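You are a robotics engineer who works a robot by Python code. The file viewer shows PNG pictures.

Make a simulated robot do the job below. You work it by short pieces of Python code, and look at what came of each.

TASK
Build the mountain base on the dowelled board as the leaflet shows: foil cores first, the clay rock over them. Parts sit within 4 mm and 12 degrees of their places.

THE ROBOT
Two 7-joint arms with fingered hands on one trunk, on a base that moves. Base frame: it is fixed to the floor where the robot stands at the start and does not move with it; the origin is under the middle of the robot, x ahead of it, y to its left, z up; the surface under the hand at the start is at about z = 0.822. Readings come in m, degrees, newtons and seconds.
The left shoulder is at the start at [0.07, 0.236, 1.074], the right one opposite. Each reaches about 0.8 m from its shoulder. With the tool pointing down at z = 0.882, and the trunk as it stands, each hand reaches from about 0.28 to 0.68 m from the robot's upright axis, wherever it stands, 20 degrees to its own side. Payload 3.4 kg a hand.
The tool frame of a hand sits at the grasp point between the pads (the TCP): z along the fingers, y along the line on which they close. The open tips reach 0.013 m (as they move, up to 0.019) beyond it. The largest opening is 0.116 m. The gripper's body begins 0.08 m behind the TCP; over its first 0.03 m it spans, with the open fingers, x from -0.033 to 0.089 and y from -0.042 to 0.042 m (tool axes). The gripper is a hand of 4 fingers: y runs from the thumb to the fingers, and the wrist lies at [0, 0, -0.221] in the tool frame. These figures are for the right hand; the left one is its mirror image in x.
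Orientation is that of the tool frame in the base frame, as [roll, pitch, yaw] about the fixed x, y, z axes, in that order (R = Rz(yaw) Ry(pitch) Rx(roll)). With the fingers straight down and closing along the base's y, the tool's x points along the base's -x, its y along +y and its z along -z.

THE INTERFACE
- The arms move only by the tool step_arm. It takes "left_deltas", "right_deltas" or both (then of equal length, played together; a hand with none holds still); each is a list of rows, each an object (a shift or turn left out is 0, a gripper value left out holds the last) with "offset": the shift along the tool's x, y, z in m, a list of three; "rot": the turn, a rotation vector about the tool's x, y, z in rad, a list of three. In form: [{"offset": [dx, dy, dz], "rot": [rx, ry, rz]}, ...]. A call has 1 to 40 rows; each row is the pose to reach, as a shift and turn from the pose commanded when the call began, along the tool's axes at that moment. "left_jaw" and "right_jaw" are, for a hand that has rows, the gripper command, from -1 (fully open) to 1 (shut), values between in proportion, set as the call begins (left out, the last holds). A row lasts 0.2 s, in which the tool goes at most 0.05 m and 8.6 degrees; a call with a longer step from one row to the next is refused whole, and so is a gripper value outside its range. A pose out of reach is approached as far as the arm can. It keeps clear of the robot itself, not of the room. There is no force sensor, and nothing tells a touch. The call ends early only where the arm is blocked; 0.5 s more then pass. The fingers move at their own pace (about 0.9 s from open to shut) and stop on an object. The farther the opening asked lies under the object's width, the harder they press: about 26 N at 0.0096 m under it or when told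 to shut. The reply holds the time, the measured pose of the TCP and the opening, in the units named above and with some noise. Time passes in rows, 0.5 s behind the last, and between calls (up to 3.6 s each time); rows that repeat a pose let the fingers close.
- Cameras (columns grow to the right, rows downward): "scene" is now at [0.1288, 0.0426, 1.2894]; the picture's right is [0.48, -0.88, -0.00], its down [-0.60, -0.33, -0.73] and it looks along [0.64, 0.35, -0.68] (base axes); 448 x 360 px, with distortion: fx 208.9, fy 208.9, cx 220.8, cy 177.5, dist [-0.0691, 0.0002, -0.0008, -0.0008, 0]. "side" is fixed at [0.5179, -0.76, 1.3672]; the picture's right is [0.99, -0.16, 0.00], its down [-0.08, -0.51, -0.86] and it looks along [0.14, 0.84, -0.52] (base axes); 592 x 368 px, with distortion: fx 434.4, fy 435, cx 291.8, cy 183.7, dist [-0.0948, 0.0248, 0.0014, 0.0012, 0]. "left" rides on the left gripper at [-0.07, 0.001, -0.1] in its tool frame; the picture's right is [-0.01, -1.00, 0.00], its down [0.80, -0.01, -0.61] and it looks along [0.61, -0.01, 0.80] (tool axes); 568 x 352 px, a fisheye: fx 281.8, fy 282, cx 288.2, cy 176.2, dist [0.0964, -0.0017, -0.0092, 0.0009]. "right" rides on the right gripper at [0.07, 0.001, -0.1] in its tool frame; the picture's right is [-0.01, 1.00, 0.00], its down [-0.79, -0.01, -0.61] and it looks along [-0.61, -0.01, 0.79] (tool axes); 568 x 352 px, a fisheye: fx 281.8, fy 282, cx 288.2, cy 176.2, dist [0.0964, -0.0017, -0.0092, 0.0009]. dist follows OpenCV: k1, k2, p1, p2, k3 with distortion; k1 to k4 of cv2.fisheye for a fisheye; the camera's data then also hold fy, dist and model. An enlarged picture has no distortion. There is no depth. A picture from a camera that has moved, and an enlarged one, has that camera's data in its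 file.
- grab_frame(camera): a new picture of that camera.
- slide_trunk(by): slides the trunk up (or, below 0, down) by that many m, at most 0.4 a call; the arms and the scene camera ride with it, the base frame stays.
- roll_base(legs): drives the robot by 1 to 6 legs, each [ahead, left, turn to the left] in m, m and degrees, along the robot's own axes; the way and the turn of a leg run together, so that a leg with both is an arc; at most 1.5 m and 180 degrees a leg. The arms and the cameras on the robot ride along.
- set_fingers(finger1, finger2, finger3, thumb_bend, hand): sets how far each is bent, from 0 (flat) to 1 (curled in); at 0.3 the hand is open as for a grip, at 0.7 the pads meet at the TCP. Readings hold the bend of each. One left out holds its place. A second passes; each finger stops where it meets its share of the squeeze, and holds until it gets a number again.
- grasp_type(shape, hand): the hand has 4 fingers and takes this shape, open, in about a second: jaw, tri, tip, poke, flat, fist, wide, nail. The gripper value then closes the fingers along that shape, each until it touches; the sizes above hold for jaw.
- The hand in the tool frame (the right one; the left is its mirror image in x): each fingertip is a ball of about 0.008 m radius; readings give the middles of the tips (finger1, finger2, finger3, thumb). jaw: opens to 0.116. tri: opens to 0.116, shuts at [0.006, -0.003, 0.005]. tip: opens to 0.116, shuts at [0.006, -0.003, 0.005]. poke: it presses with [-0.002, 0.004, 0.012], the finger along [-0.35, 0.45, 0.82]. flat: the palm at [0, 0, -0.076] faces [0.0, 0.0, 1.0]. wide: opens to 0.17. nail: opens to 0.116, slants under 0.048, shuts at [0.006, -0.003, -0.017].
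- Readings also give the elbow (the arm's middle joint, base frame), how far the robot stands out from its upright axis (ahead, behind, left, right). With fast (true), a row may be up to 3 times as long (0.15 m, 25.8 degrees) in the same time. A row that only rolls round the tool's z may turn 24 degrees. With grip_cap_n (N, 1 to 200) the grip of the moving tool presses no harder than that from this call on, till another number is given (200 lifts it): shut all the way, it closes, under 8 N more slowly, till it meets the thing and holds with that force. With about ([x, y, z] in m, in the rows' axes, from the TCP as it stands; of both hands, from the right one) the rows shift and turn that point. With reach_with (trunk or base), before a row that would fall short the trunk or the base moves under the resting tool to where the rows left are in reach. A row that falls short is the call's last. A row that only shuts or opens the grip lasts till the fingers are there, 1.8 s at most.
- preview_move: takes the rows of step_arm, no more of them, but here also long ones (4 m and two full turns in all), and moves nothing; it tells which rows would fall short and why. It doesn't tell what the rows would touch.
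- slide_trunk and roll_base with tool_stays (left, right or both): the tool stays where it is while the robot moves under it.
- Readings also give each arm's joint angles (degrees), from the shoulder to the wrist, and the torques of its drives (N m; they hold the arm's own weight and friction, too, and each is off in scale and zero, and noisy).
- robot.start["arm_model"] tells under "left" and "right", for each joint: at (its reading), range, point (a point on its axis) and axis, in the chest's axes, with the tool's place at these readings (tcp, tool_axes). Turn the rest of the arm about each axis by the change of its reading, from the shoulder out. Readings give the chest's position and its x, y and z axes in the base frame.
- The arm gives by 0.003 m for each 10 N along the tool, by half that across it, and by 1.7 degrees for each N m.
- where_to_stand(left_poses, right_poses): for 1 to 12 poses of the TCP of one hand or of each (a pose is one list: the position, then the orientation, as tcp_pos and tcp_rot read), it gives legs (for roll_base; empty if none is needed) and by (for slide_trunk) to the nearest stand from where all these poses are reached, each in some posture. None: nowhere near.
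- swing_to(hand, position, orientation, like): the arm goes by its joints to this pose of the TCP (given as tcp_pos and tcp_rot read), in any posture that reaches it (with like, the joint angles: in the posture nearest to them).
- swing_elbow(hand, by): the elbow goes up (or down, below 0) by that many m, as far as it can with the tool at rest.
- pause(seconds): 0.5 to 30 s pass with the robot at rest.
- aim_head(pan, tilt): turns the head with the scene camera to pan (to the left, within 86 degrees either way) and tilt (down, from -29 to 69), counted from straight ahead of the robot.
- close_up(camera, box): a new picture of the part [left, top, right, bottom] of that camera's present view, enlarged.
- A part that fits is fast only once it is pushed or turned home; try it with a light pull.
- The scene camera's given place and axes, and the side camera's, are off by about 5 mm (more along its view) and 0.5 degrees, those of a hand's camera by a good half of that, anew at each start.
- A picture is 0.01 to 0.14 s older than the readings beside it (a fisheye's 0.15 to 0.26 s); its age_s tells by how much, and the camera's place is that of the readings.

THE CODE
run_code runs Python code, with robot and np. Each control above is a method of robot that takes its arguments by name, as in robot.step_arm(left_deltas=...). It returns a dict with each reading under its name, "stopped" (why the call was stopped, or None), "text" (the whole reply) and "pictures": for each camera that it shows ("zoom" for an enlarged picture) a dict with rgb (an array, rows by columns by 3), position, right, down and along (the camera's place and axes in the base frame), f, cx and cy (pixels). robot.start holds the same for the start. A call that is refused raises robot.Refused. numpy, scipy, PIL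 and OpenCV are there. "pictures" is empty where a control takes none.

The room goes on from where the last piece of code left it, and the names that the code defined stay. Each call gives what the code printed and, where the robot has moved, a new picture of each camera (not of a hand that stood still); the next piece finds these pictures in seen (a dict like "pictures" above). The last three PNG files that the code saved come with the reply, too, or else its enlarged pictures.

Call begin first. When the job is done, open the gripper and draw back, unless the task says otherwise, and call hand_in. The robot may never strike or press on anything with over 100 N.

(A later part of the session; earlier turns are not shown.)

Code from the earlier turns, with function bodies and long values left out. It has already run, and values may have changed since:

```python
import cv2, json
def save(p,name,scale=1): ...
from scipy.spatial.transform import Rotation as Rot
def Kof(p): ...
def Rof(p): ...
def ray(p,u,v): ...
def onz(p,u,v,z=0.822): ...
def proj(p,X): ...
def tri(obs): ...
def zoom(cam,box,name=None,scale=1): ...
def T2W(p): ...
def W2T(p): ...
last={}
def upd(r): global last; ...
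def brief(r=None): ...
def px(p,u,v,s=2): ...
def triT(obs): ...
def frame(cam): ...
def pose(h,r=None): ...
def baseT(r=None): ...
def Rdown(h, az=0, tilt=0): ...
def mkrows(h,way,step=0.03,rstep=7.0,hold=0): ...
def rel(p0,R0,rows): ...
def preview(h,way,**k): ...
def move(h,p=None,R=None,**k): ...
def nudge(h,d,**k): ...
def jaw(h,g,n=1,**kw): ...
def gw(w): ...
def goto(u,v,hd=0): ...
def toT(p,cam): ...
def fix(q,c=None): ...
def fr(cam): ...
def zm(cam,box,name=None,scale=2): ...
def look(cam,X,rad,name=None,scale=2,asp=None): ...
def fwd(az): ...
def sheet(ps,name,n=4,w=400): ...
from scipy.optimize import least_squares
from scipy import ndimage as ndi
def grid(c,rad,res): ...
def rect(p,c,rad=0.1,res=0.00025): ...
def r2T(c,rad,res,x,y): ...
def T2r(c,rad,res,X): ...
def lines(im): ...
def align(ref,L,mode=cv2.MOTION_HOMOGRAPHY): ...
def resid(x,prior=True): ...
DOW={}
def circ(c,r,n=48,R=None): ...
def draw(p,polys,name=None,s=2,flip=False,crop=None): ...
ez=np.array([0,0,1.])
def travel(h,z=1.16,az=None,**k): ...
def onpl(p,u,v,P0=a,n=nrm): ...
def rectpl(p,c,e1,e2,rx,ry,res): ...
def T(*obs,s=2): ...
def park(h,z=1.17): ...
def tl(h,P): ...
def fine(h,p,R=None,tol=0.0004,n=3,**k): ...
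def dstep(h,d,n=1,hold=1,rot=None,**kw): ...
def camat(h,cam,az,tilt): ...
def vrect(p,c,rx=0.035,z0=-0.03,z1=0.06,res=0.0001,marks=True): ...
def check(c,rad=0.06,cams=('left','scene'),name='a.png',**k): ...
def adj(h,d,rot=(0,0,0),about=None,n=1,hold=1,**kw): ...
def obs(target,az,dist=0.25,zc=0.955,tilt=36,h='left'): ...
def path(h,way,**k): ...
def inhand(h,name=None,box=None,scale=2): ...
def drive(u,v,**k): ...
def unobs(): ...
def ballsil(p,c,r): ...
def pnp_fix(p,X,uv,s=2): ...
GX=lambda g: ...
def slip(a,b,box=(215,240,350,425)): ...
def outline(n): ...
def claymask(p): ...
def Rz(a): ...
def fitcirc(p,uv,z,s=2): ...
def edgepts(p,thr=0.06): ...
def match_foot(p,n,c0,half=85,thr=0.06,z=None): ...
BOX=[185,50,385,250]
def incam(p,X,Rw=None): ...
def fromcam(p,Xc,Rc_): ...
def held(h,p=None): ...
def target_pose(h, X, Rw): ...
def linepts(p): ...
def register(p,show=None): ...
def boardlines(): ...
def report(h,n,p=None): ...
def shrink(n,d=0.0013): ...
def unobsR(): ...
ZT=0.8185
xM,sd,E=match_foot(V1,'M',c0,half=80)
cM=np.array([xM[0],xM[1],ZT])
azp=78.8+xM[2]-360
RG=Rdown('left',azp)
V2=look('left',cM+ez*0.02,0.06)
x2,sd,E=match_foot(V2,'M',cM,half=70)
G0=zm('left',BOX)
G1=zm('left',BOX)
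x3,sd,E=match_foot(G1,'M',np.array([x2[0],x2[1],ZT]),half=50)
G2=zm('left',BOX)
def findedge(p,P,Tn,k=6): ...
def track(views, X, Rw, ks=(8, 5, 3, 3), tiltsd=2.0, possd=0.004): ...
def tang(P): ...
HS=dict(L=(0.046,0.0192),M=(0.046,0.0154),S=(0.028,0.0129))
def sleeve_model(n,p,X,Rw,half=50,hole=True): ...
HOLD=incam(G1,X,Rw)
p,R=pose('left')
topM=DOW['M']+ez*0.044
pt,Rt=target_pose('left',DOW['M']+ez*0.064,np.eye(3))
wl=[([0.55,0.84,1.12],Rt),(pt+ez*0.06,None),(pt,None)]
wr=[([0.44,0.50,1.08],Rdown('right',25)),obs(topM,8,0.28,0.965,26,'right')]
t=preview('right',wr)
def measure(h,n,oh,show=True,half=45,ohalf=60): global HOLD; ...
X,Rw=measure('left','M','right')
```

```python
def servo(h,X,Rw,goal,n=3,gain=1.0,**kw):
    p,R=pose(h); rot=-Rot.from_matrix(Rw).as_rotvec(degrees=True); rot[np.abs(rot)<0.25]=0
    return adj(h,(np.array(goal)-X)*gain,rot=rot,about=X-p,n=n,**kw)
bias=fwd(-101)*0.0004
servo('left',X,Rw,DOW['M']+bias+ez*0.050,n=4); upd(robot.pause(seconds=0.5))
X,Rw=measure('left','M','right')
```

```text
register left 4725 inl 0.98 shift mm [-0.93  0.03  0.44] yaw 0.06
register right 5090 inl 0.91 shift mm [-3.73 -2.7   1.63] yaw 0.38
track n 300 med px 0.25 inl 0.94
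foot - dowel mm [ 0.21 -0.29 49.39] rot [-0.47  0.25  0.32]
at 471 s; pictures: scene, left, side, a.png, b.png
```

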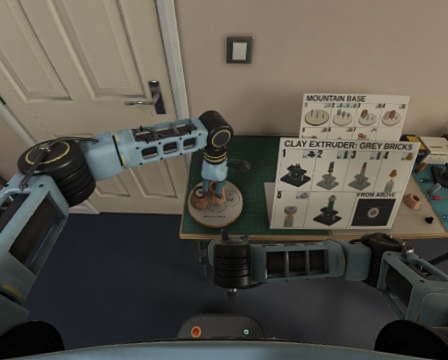

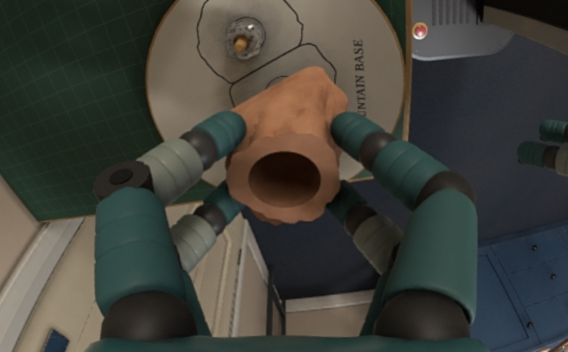

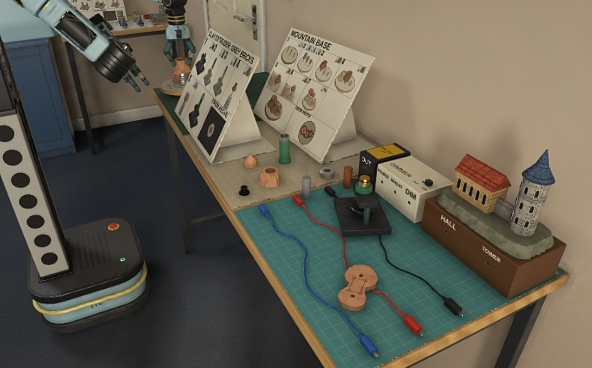

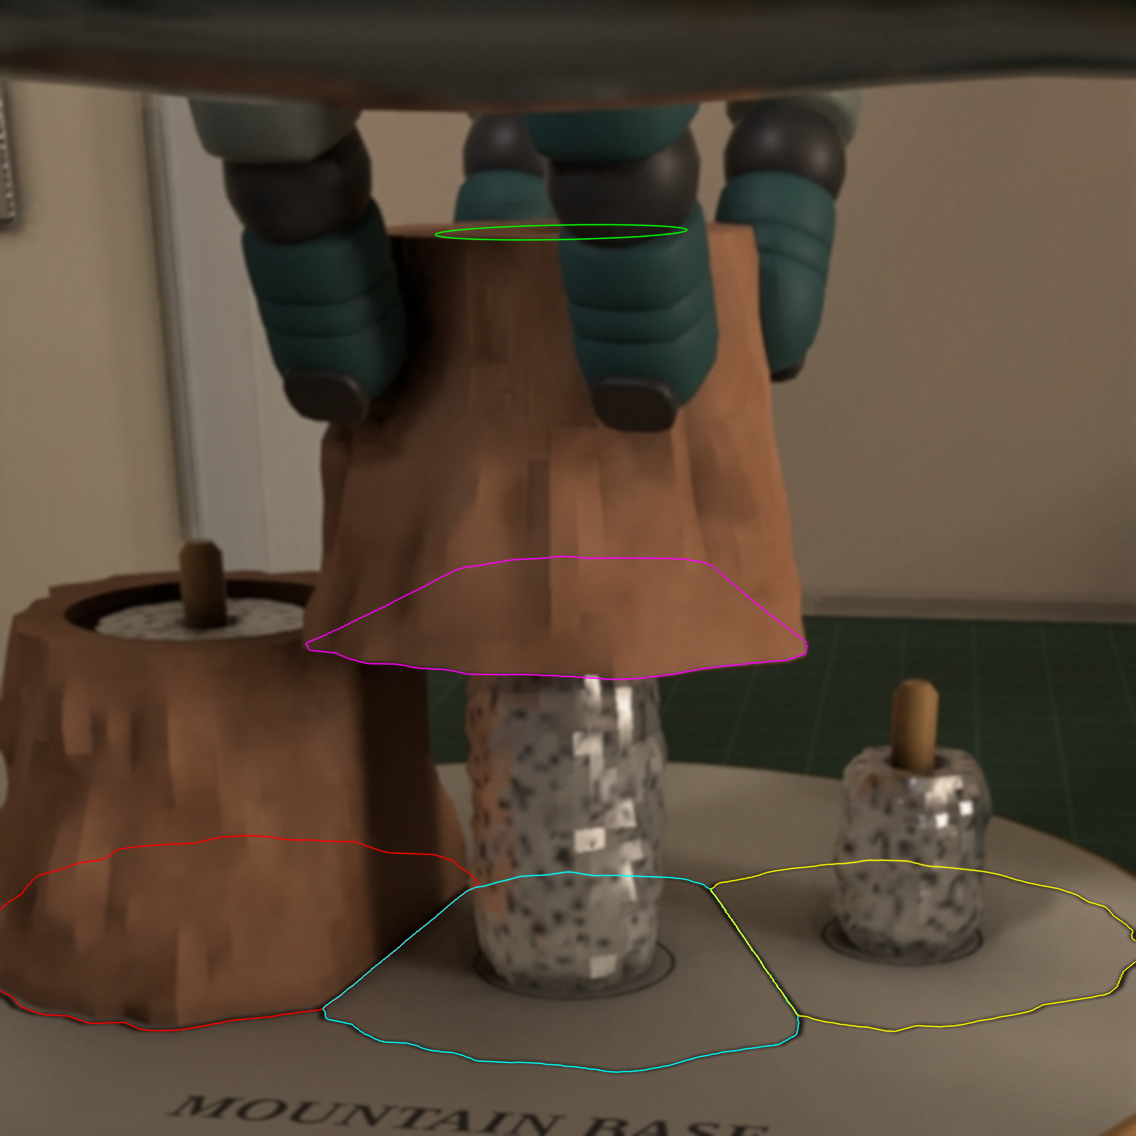

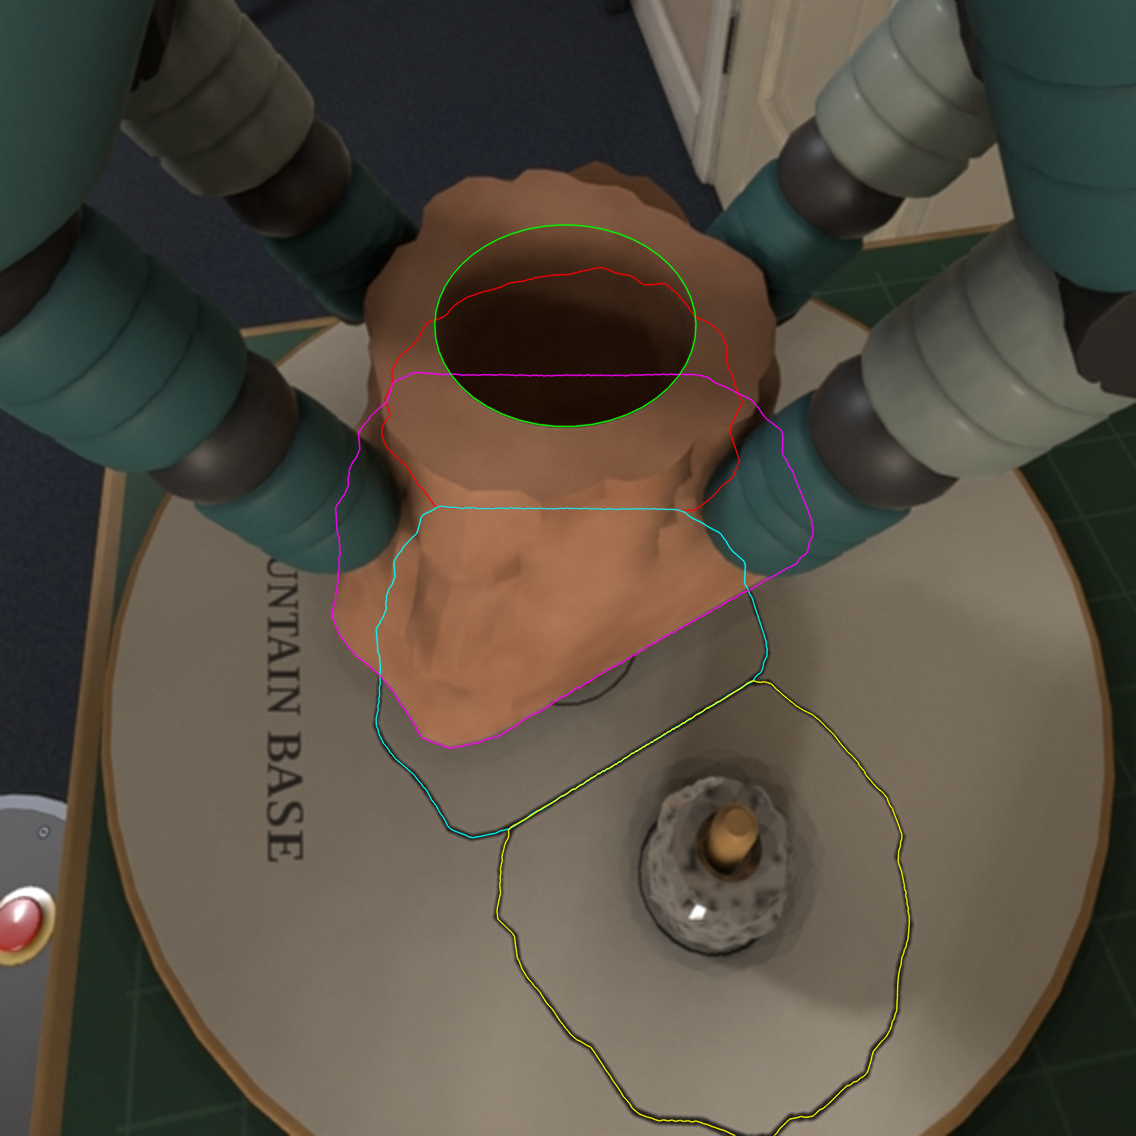

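```python
for zt in(0.038,0.020,0.004):
    g=DOW['M']+bias*(1 if zt>0.01 else 0)+ez*zt
    d=g-X; dstep('left',[d[0]*0.7,d[1]*0.7,d[2]],n=int(abs(d[2])/0.0025)+1); upd(robot.pause(seconds=0.5))
    X,Rw=measure('left','M','right'); print(last['left_fingertips'])
    if abs(X[2]-g[2])>0.002 or np.degrees(Rot.from_matrix(Rw).magnitude())>2.5: print('lag'); break
```

```text
register left 4596 inl 0.96 shift mm [-1.1   1.02 -0.39] yaw 0.13
register right 5667 inl 0.91 shift mm [-3.88 -2.23  1.67] yaw 0.29
track n 301 med px 0.25 inl 0.94
foot - dowel mm [ 0.95 -0.54 38.35] rot [-0.55  0.32  0.28]
[[-0.019, 0.0251, 0.0045], [0.0194, 0.0271, 0.0036], [0.0186, -0.0248, 0.0047], [-0.0192, -0.0263, 0.0043]]
register left 4474 inl 0.96 shift mm [ 0.01  0.46 -1.11] yaw 0.03
register right 4885 inl 0.9 shift mm [-3.87 -2.38  1.64] yaw 0.33
track n 301 med px 0.24 inl 0.99
foot - dowel mm [-0.03 -0.23 19.39] rot [-0.56  0.28  0.31]
[[-0.019, 0.0251, 0.0045], [0.0194, 0.0271, 0.0036], [0.0186, -0.0248, 0.0047], [-0.0192, -0.0263, 0.0043]]
register left 3192 inl 0.95 shift mm [0.23 0.5  0.72] yaw 0.01
register right 3911 inl 0.9 shift mm [-3.92 -2.56  1.72] yaw 0.41
track n 301 med px 0.22 inl 0.97
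foot - dowel mm [-0.31  0.31  3.82] rot [-0.57  0.38  0.25]
[[-0.019, 0.0251, 0.0045], [0.0194, 0.0271, 0.0036], [0.0186, -0.0248, 0.0047], [-0.0192, -0.0263, 0.0043]]
at 478 s; pictures: scene, left, side, a.png, b.png
```

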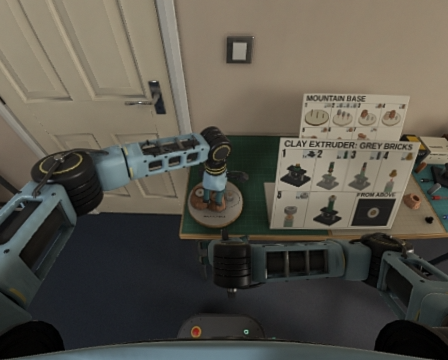

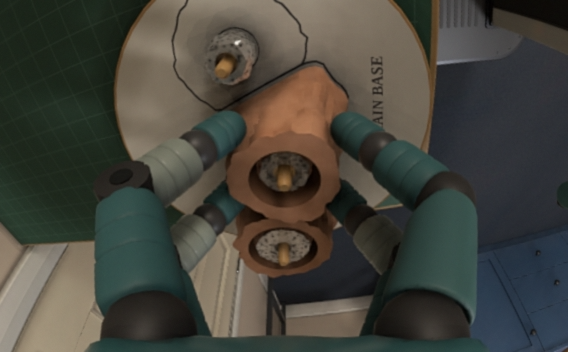

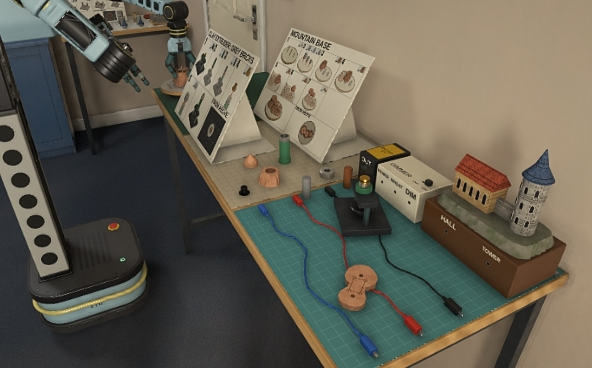

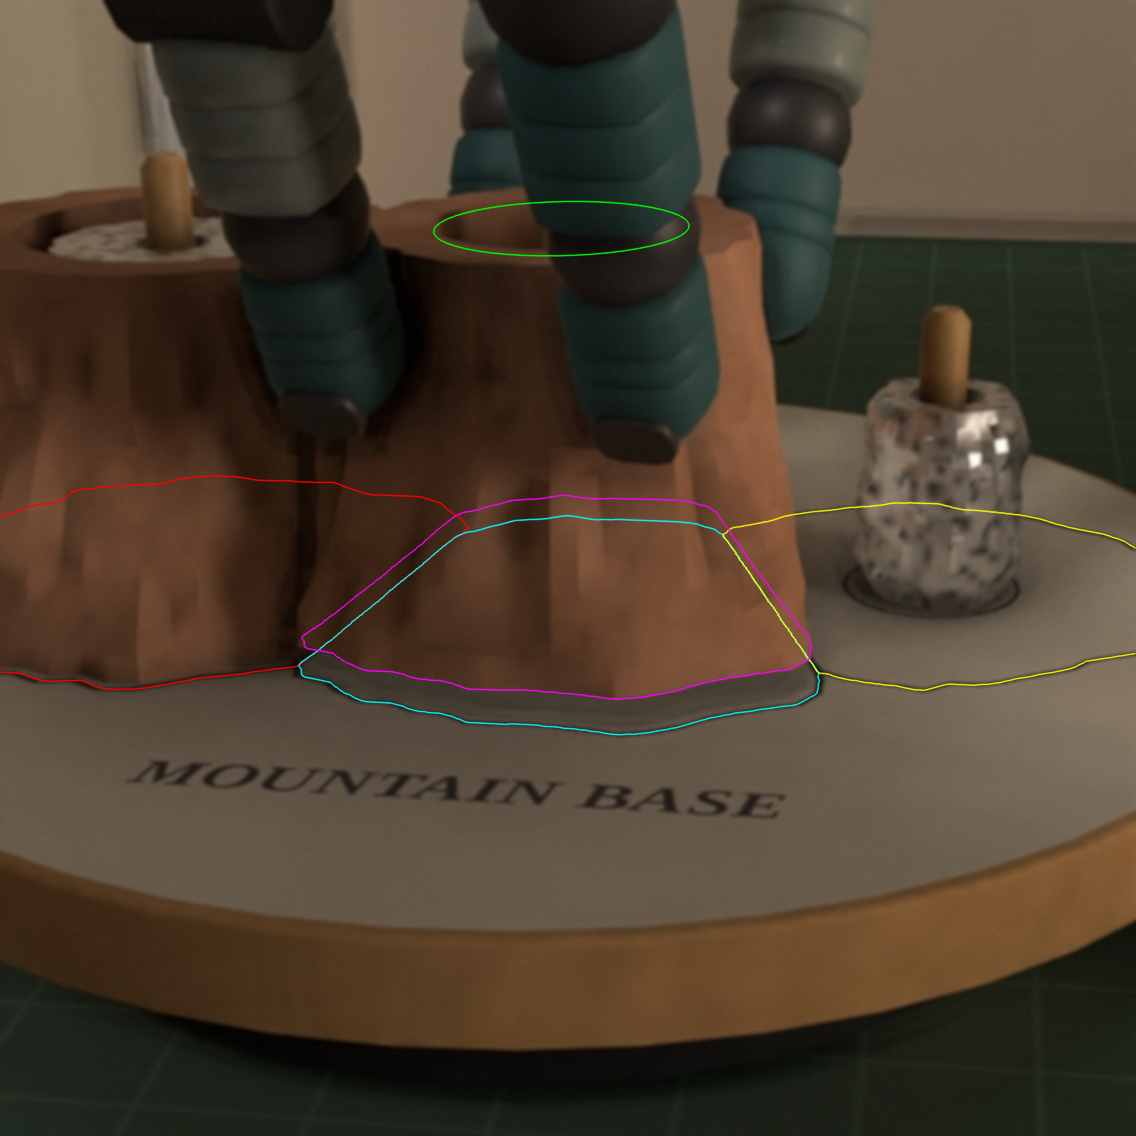

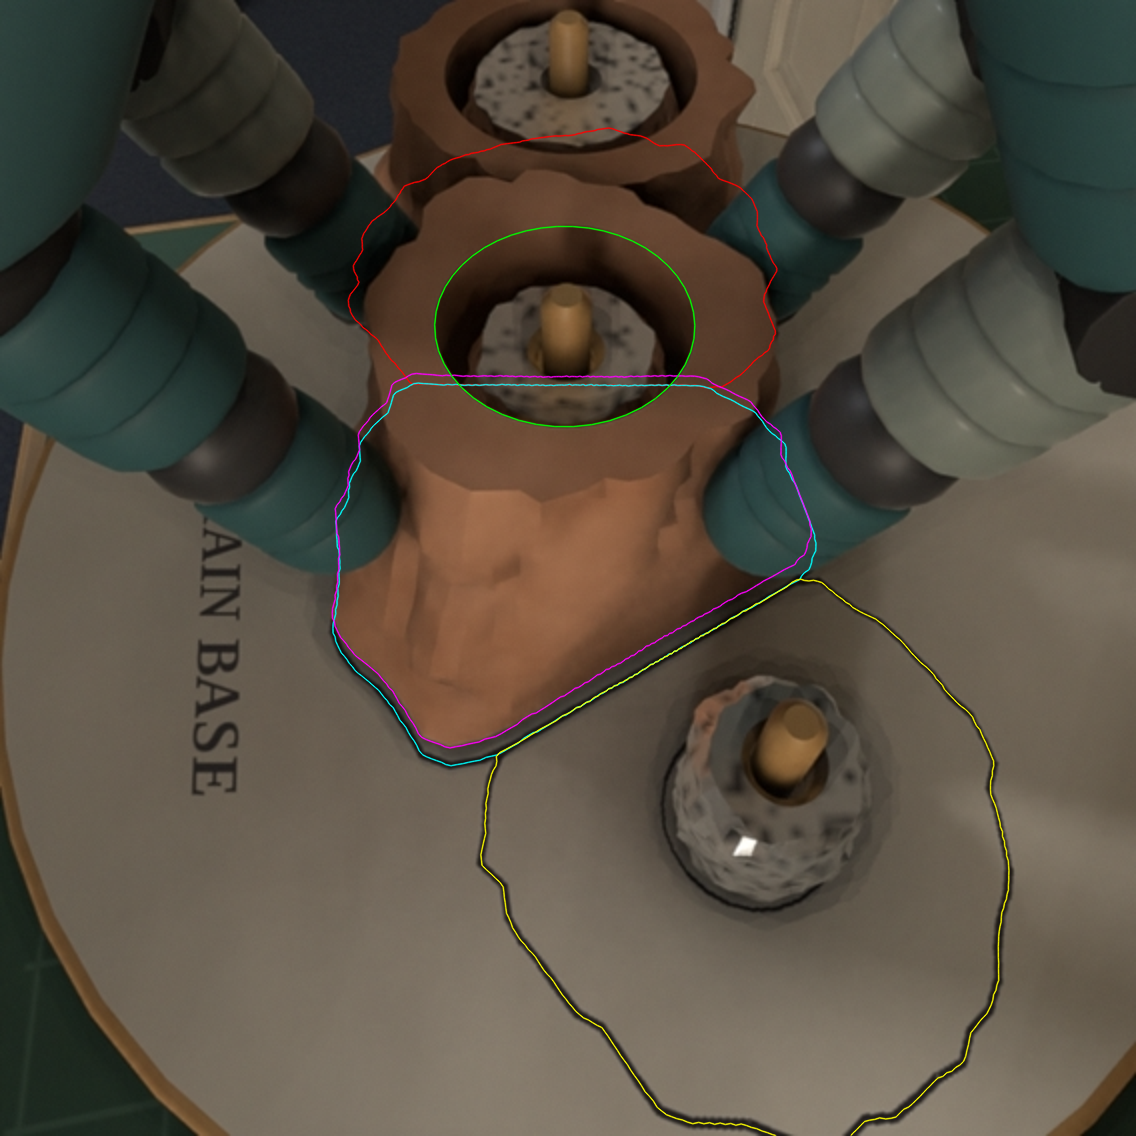

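```python
print(dstep('left',[0.0002,-0.0002,-0.0052],n=4,hold=2))
jaw('left',gw(0.062),n=2)
print(dstep('left',[0,0,0.09],n=8)); upd(robot.pause(seconds=0.5))
def placed(n,pa,pb):
    X,Rw=DOW[n].copy(),np.eye(3)
    X,Rw=track([sleeve_model(n,pa,X,Rw,0),sleeve_model(n,pb,X,Rw,40,hole=False)],X,Rw,ks=(4,3,3),tiltsd=0.5)
    print(n,'foot - dowel mm',((X-DOW[n])*1000).round(2),'rot',Rot.from_matrix(Rw).as_rotvec(degrees=True).round(2)); return X,Rw
po=register(look('right',DOW['M']+ez*0.02,0.10)); pl_=register(look('left',DOW['M']+ez*0.02,0.085))
for n in 'LM': placed(n,pl_,po)
pl=[DOW[n]+shrink(n,0.001) for n in 'LM']+[circ(DOW[n]+ez*0.046,HS[n][1]) for n in 'LM']
draw(po,[],'a.png',flip=True); draw(pl_,pl,'b.png',flip=True)
```

```text
[-0.0013 -0.0019 -0.0037]
[ 0.0008 -0.0001  0.0886]
register right 3981 inl 0.83 shift mm [-3.34 -2.    1.46] yaw 0.26
register left 4231 inl 0.97 shift mm [-0.71  0.21 -0.44] yaw 0.04
track n 170 med px 0.27 inl 0.83
L foot - dowel mm [ 0.42  0.8  -0.29] rot [ 1.1  -0.06  4.22]
track n 171 med px 0.19 inl 0.91
M foot - dowel mm [ 0.15  0.09 -0.6 ] rot [-0.08  0.19  8.16]
at 483 s; pictures: scene, left, side, a.png, b.png
```

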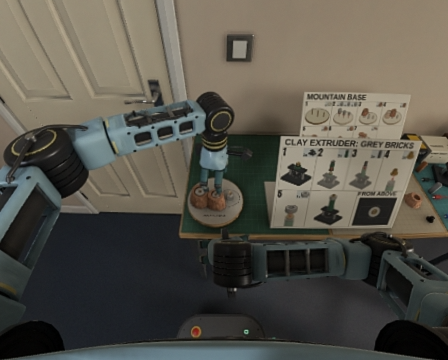

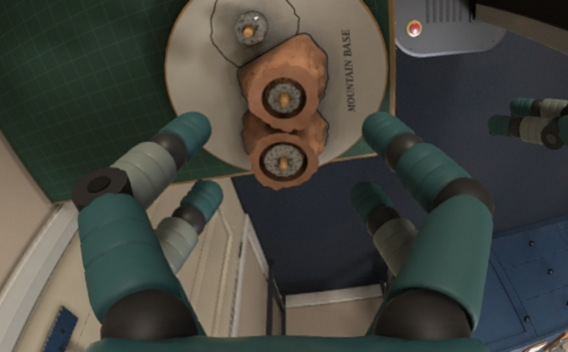

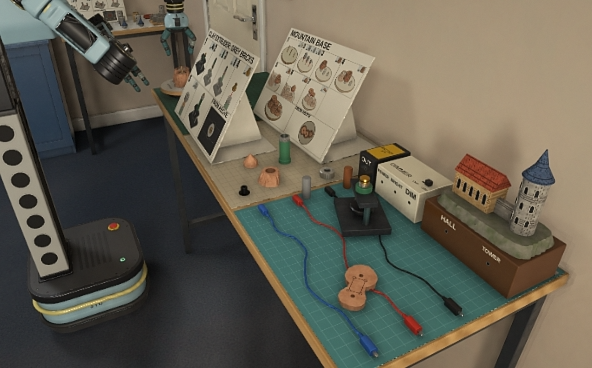

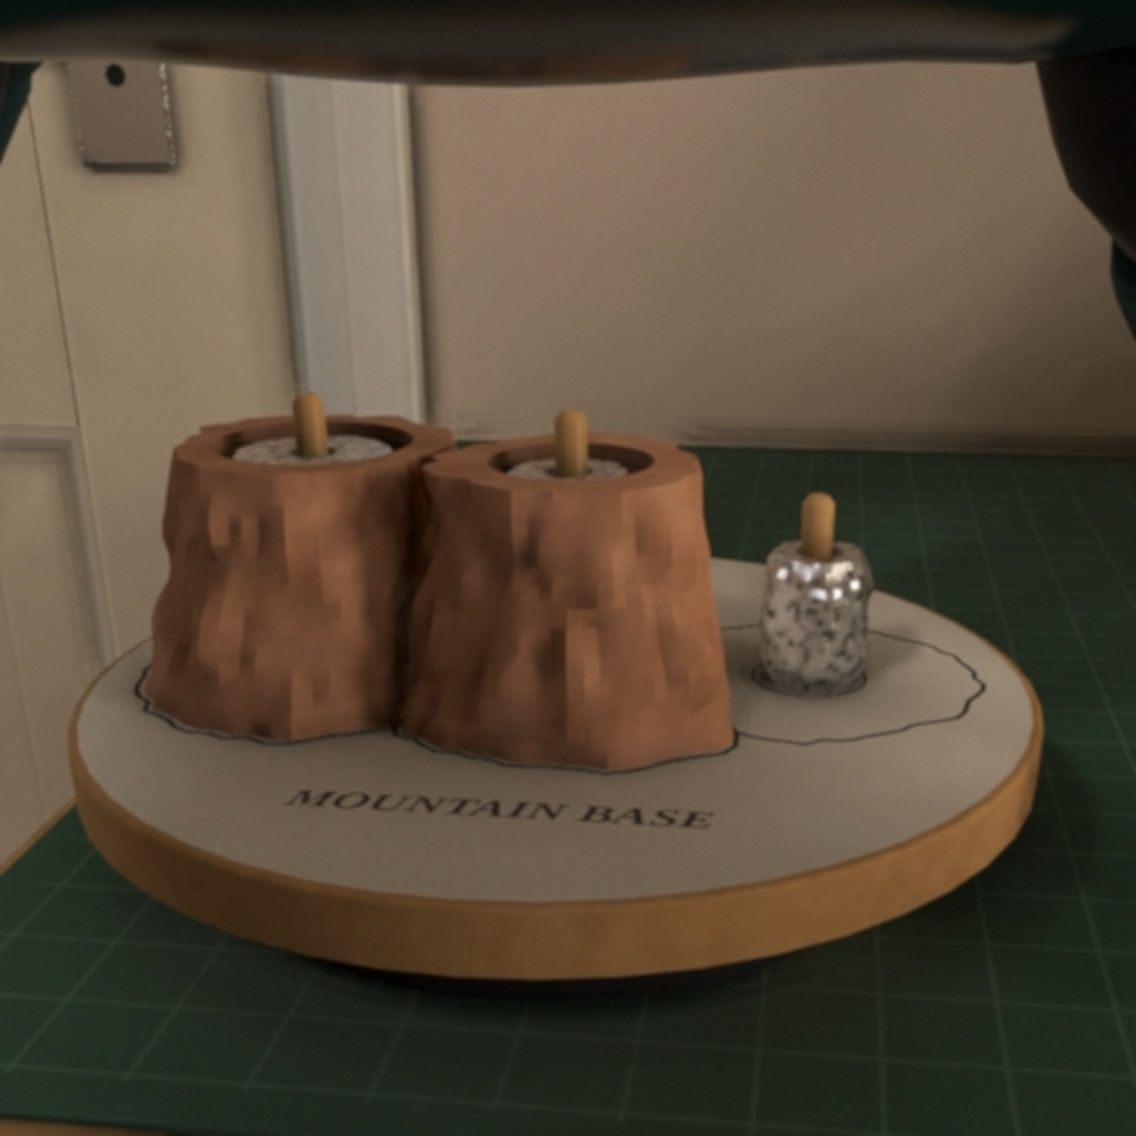

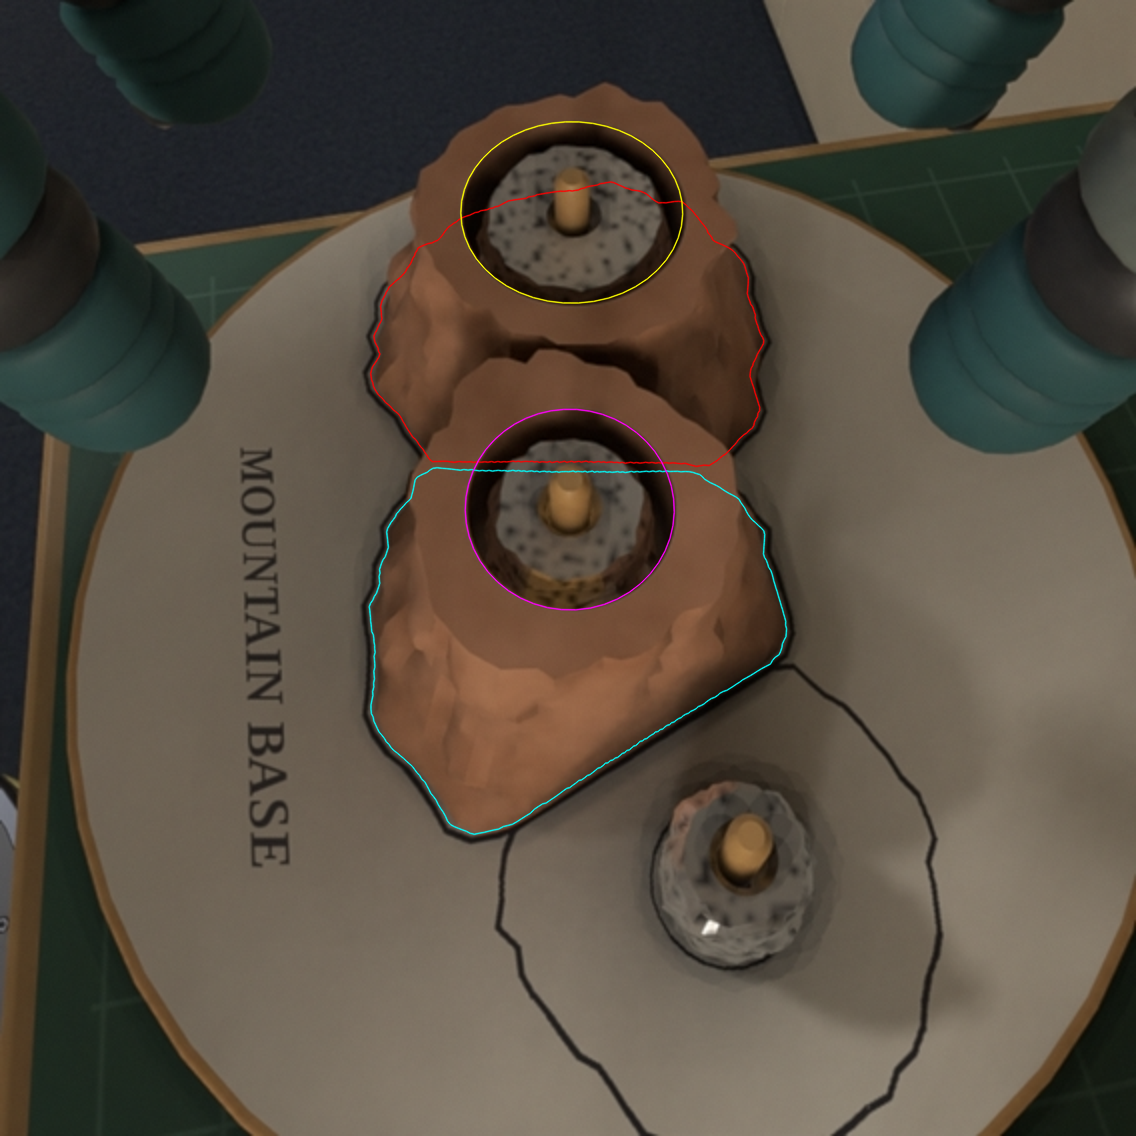

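```python
MTOP=pl_
unobsR()
path('left',[([0.55,0.85,1.10],Rdown('left',30))],left_jaw=-1); park('left')
drive(0.10,-0.16)
upd(robot.aim_head(pan=12,tilt=50))
SS0=np.array([0.617,-0.04,0.835]); PK0=np.array([0.608,0.062,0.83])
V0=look('scene',(SS0+PK0)/2,0.09,'b.png')
path('left',[([0.52,0.0,1.10],Rdown('left',0)),([0.605,-0.04,0.95],Rdown('left',0))],left_jaw=gw(0.08)); upd(robot.pause(seconds=1)); brief()
V1=look('left',SS0,0.05,'a.png')
```

```text
t 500.0 stopped None base [0.1432, -0.1268, 18.5] baseT [ 0.0979 -0.1643] chest z 1.2621
  left T [0.43   0.1322 1.1698] rpyT [179.8   0.2   0. ] w 0.1149 q [97.6, 80.5, -70.7, 129.4, 108.8, -109.5, -38.5]
  right T [ 0.4309 -0.4672  1.1693] rpyT [-179.9   -0.  -119.8] w 0.1157 q [92.7, 83.8, -65.0, 130.8, -71.0, 110.3, 81.3]
t 505.1 stopped None base [0.1432, -0.1268, 18.5] baseT [ 0.0979 -0.1643] chest z 1.2657
  left T [ 0.605  -0.0412  0.948 ] rpyT [-179.7   -0.2    0.1] w 0.0792 q [77.0, 30.8, -89.0, 86.3, 78.8, -83.6, -34.8]
  right T [ 0.4295 -0.4693  1.1691] rpyT [-179.9   -0.  -119.8] w 0.1157 q [92.3, 84.3, -65.3, 131.3, -71.3, 109.7, 81.1]
at 505 s; pictures: scene, right, left, side, b.png, a.png
```

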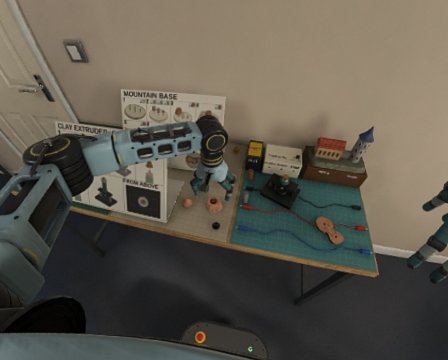

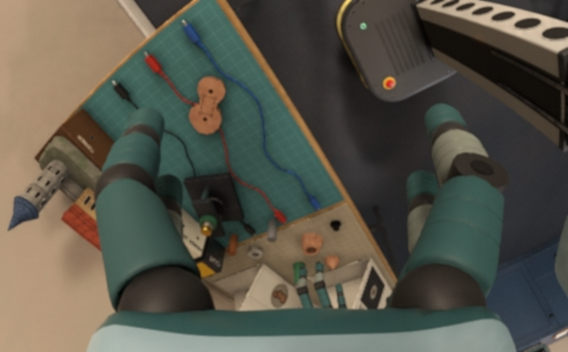

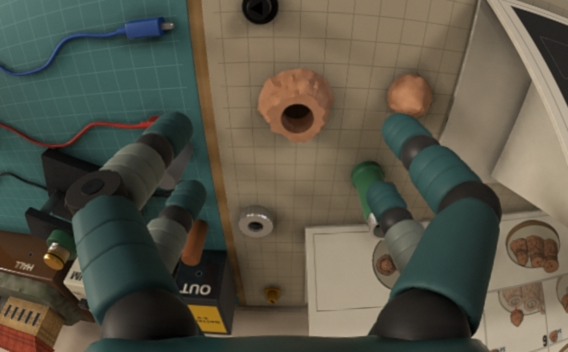

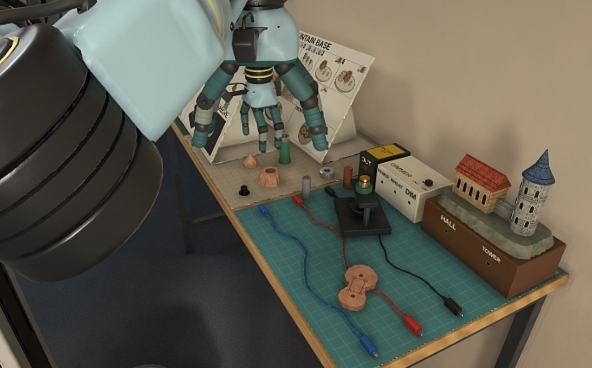

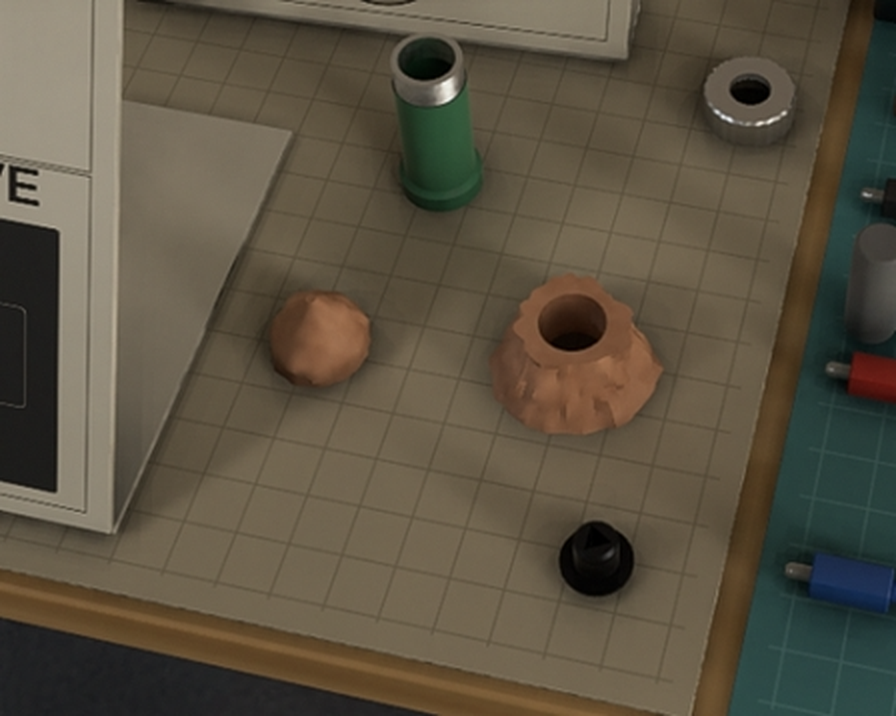

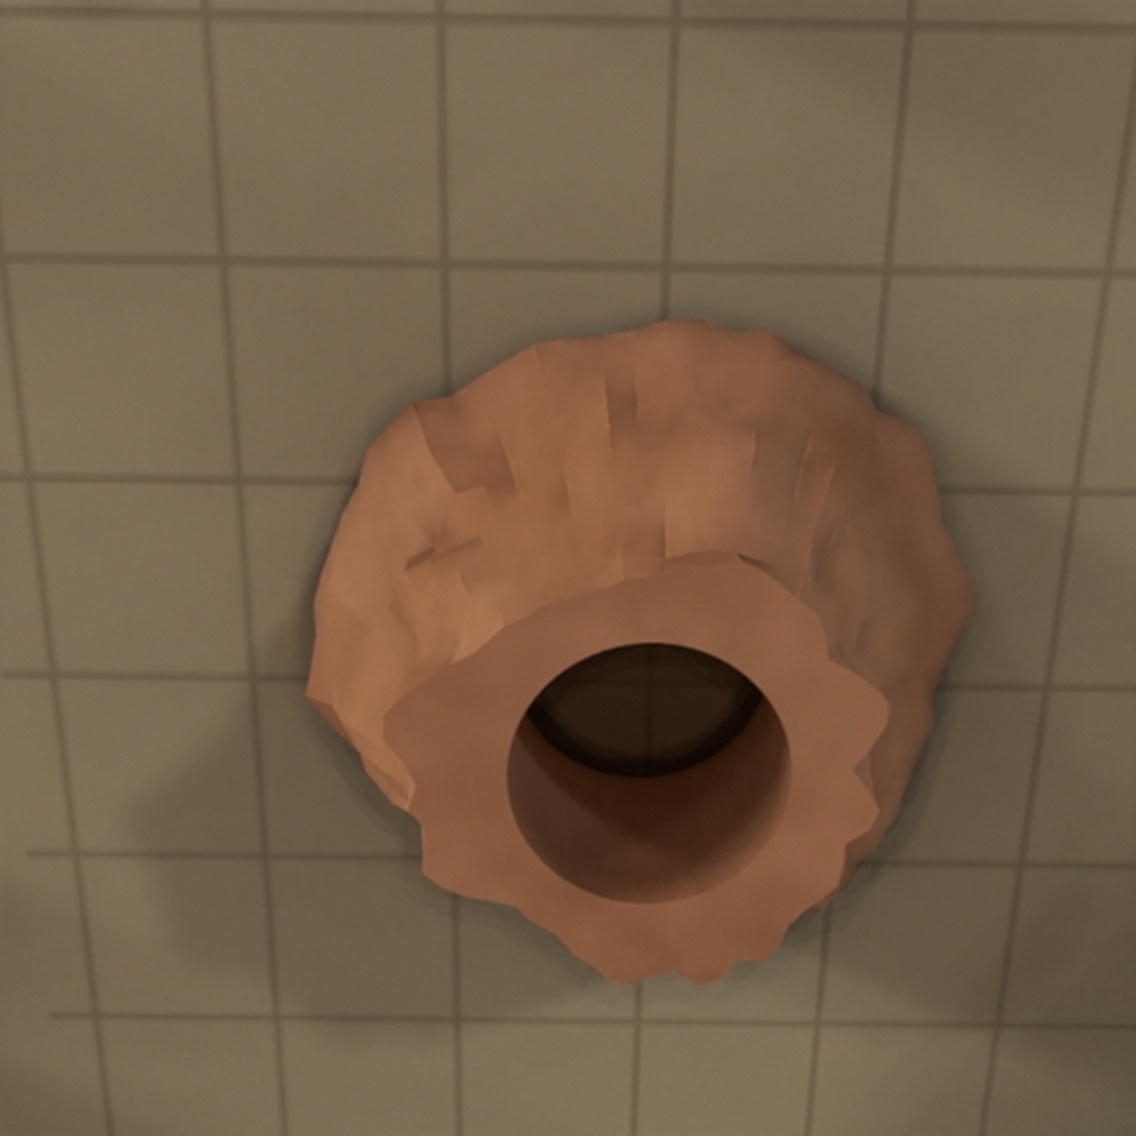

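```python
print(T((V1,649,773),(V0,572,322)))
c0,r0=fitcirc(V1,[(507,772),(792,775),(651,642),(647,904)],ZT+0.028); print(c0,r0); c0[2]=ZT
print(claymask(V1)[[100,230,300],[300,330,100]])
xS,sd,E=match_foot(V1,'S',c0,half=90,thr=0.10); print(xS,sd)
cS=np.array([xS[0],xS[1],ZT]); pl=[cS+shrink('S',0.001)@Rz(xS[2]).T,circ(cS+ez*0.028,r0)]
draw(V1,pl,'a.png'); draw(V0,pl,'b.png')
print('barrel',onz(*px(V0,441,180),ZT),'die',onz(*px(V0,597,560),ZT),'peak',onz(*px(V0,321,345),ZT+0.004))
```

```text
(array([ 0.6281, -0.0327,  0.8473]), array([0.1, 0.1]))
[ 0.6289 -0.0326  0.8465] 0.012934319689241141
[0.0522 0.1509 0.0526]
[  0.6289  -0.0327 222.2617  -0.0012] 7.845251799033757e-05
barrel [0.7031 0.0425 0.8185] die [ 0.5502 -0.0605  0.8185] peak [0.6132 0.0635 0.8225]
at 505 s; pictures: a.png, b.png
```

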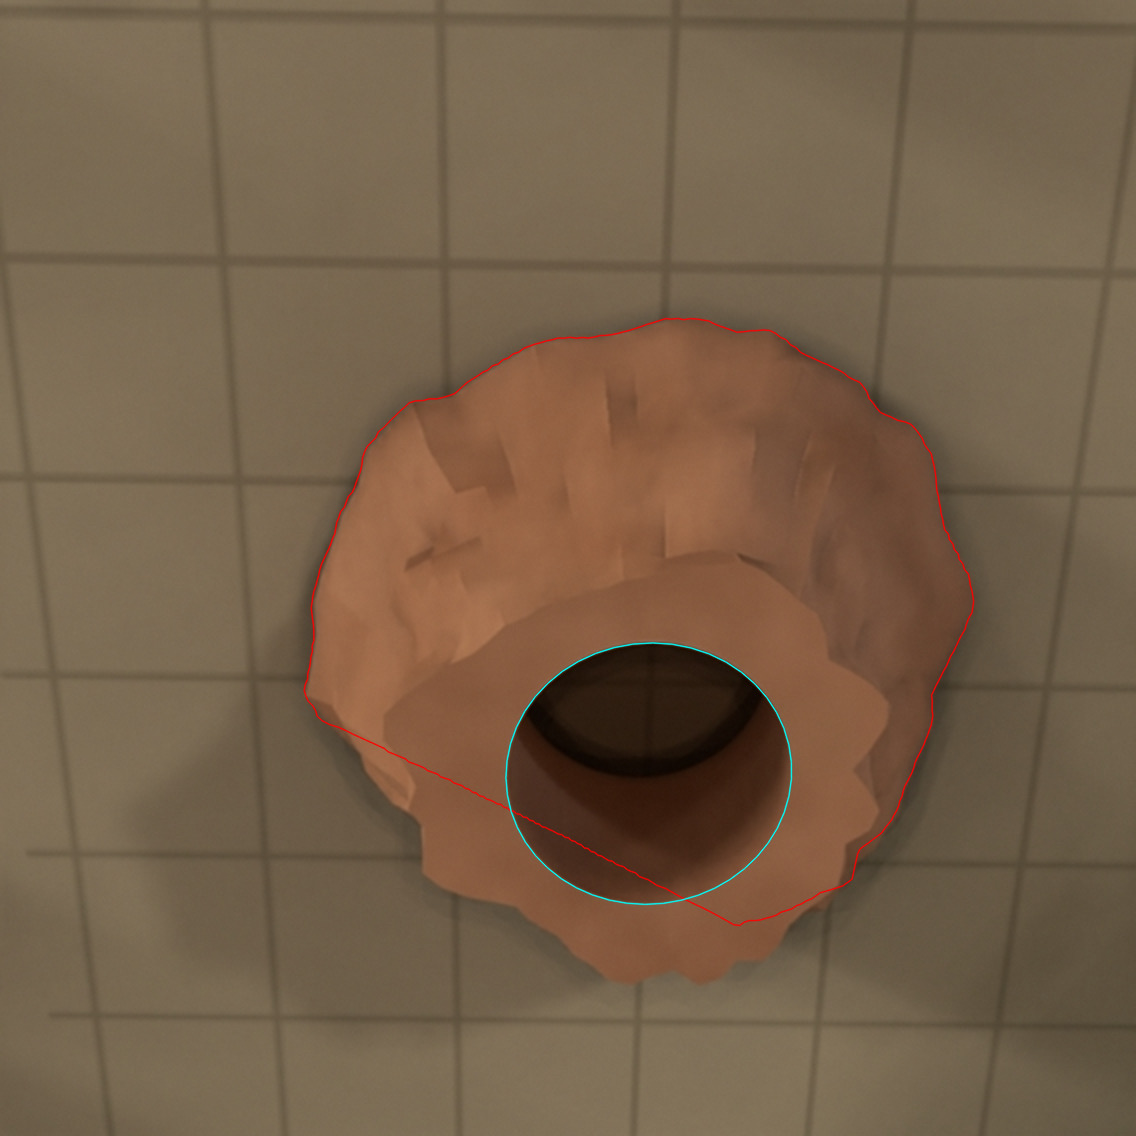

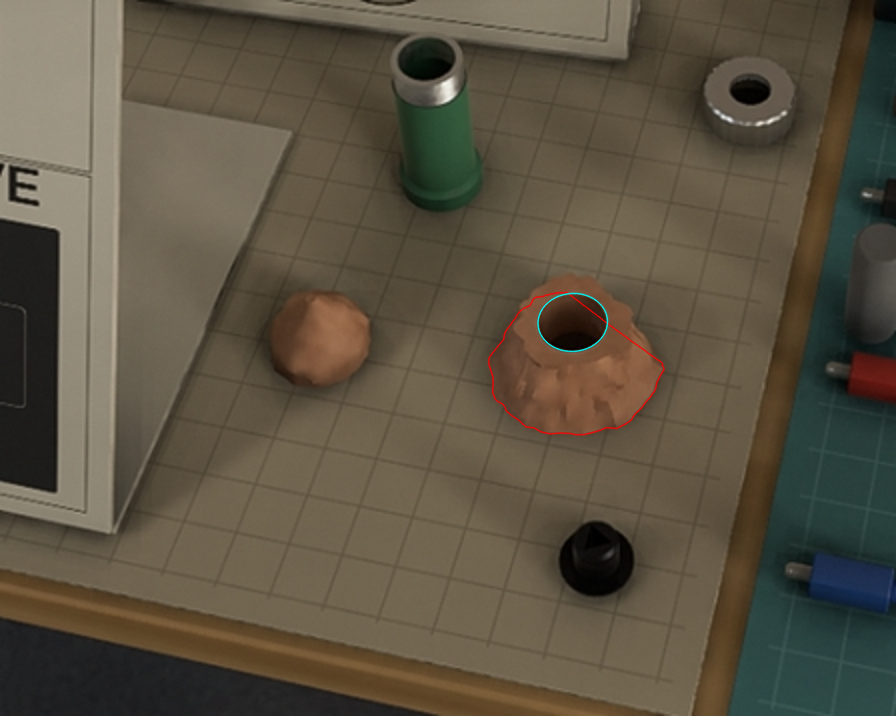

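```python
azp=109+xS[2]-360; RG=Rdown('left',azp); off=-0.0035*fwd(azp)
path('left',[([cS[0]+off[0],cS[1]+off[1],0.895],RG)],step=0.02,left_jaw=gw(0.062)); upd(robot.pause(seconds=0.7))
V2=look('left',cS+ez*0.01,0.05); X,Rw=cS.copy(),Rz(xS[2]); X,Rw=track([sleeve_model('S',V2,X,Rw,70)],X,Rw,ks=(20,10,5,3),tiltsd=0.3); print(X,Rot.from_matrix(Rw).as_euler('xyz',degrees=True))
move('left',X+off+ez*0.027,None,step=0.008,hold=1); brief()
G0=zm('left',BOX); X,Rw=track([sleeve_model('S',G0,X,Rw,55)],X,Rw,ks=(12,6,3,3),tiltsd=0.3); p,R=pose('left'); print('in tool',R.T@(X-p))
draw(G0,[X+shrink('S',0.001)@Rw.T,X+circ([0,0,0.028],0.0129)@Rw.T],'a.png')
```

```text
track n 231 med px 0.03 inl 0.99
[ 0.6289 -0.0323  0.8202] [  -0.1616   -0.0542 -137.4709]
t 509.6 stopped None base [0.1432, -0.1268, 18.5] baseT [ 0.0979 -0.1643] chest z 1.263
  left T [ 0.6264 -0.0306  0.8471] rpyT [179.8  -0.1 -28.8] w 0.0606 q [70.0, 24.5, -94.5, 69.4, 76.9, -71.7, -72.0]
  right T [ 0.4295 -0.4694  1.1691] rpyT [-179.9   -0.  -119.8] w 0.1157 q [92.7, 84.0, -64.9, 131.0, -70.8, 110.4, 81.3]
track n 201 med px 0.02 inl 1.0
in tool [0.0033 0.0003 0.0312]
at 510 s; pictures: scene, left, side, a.png
```

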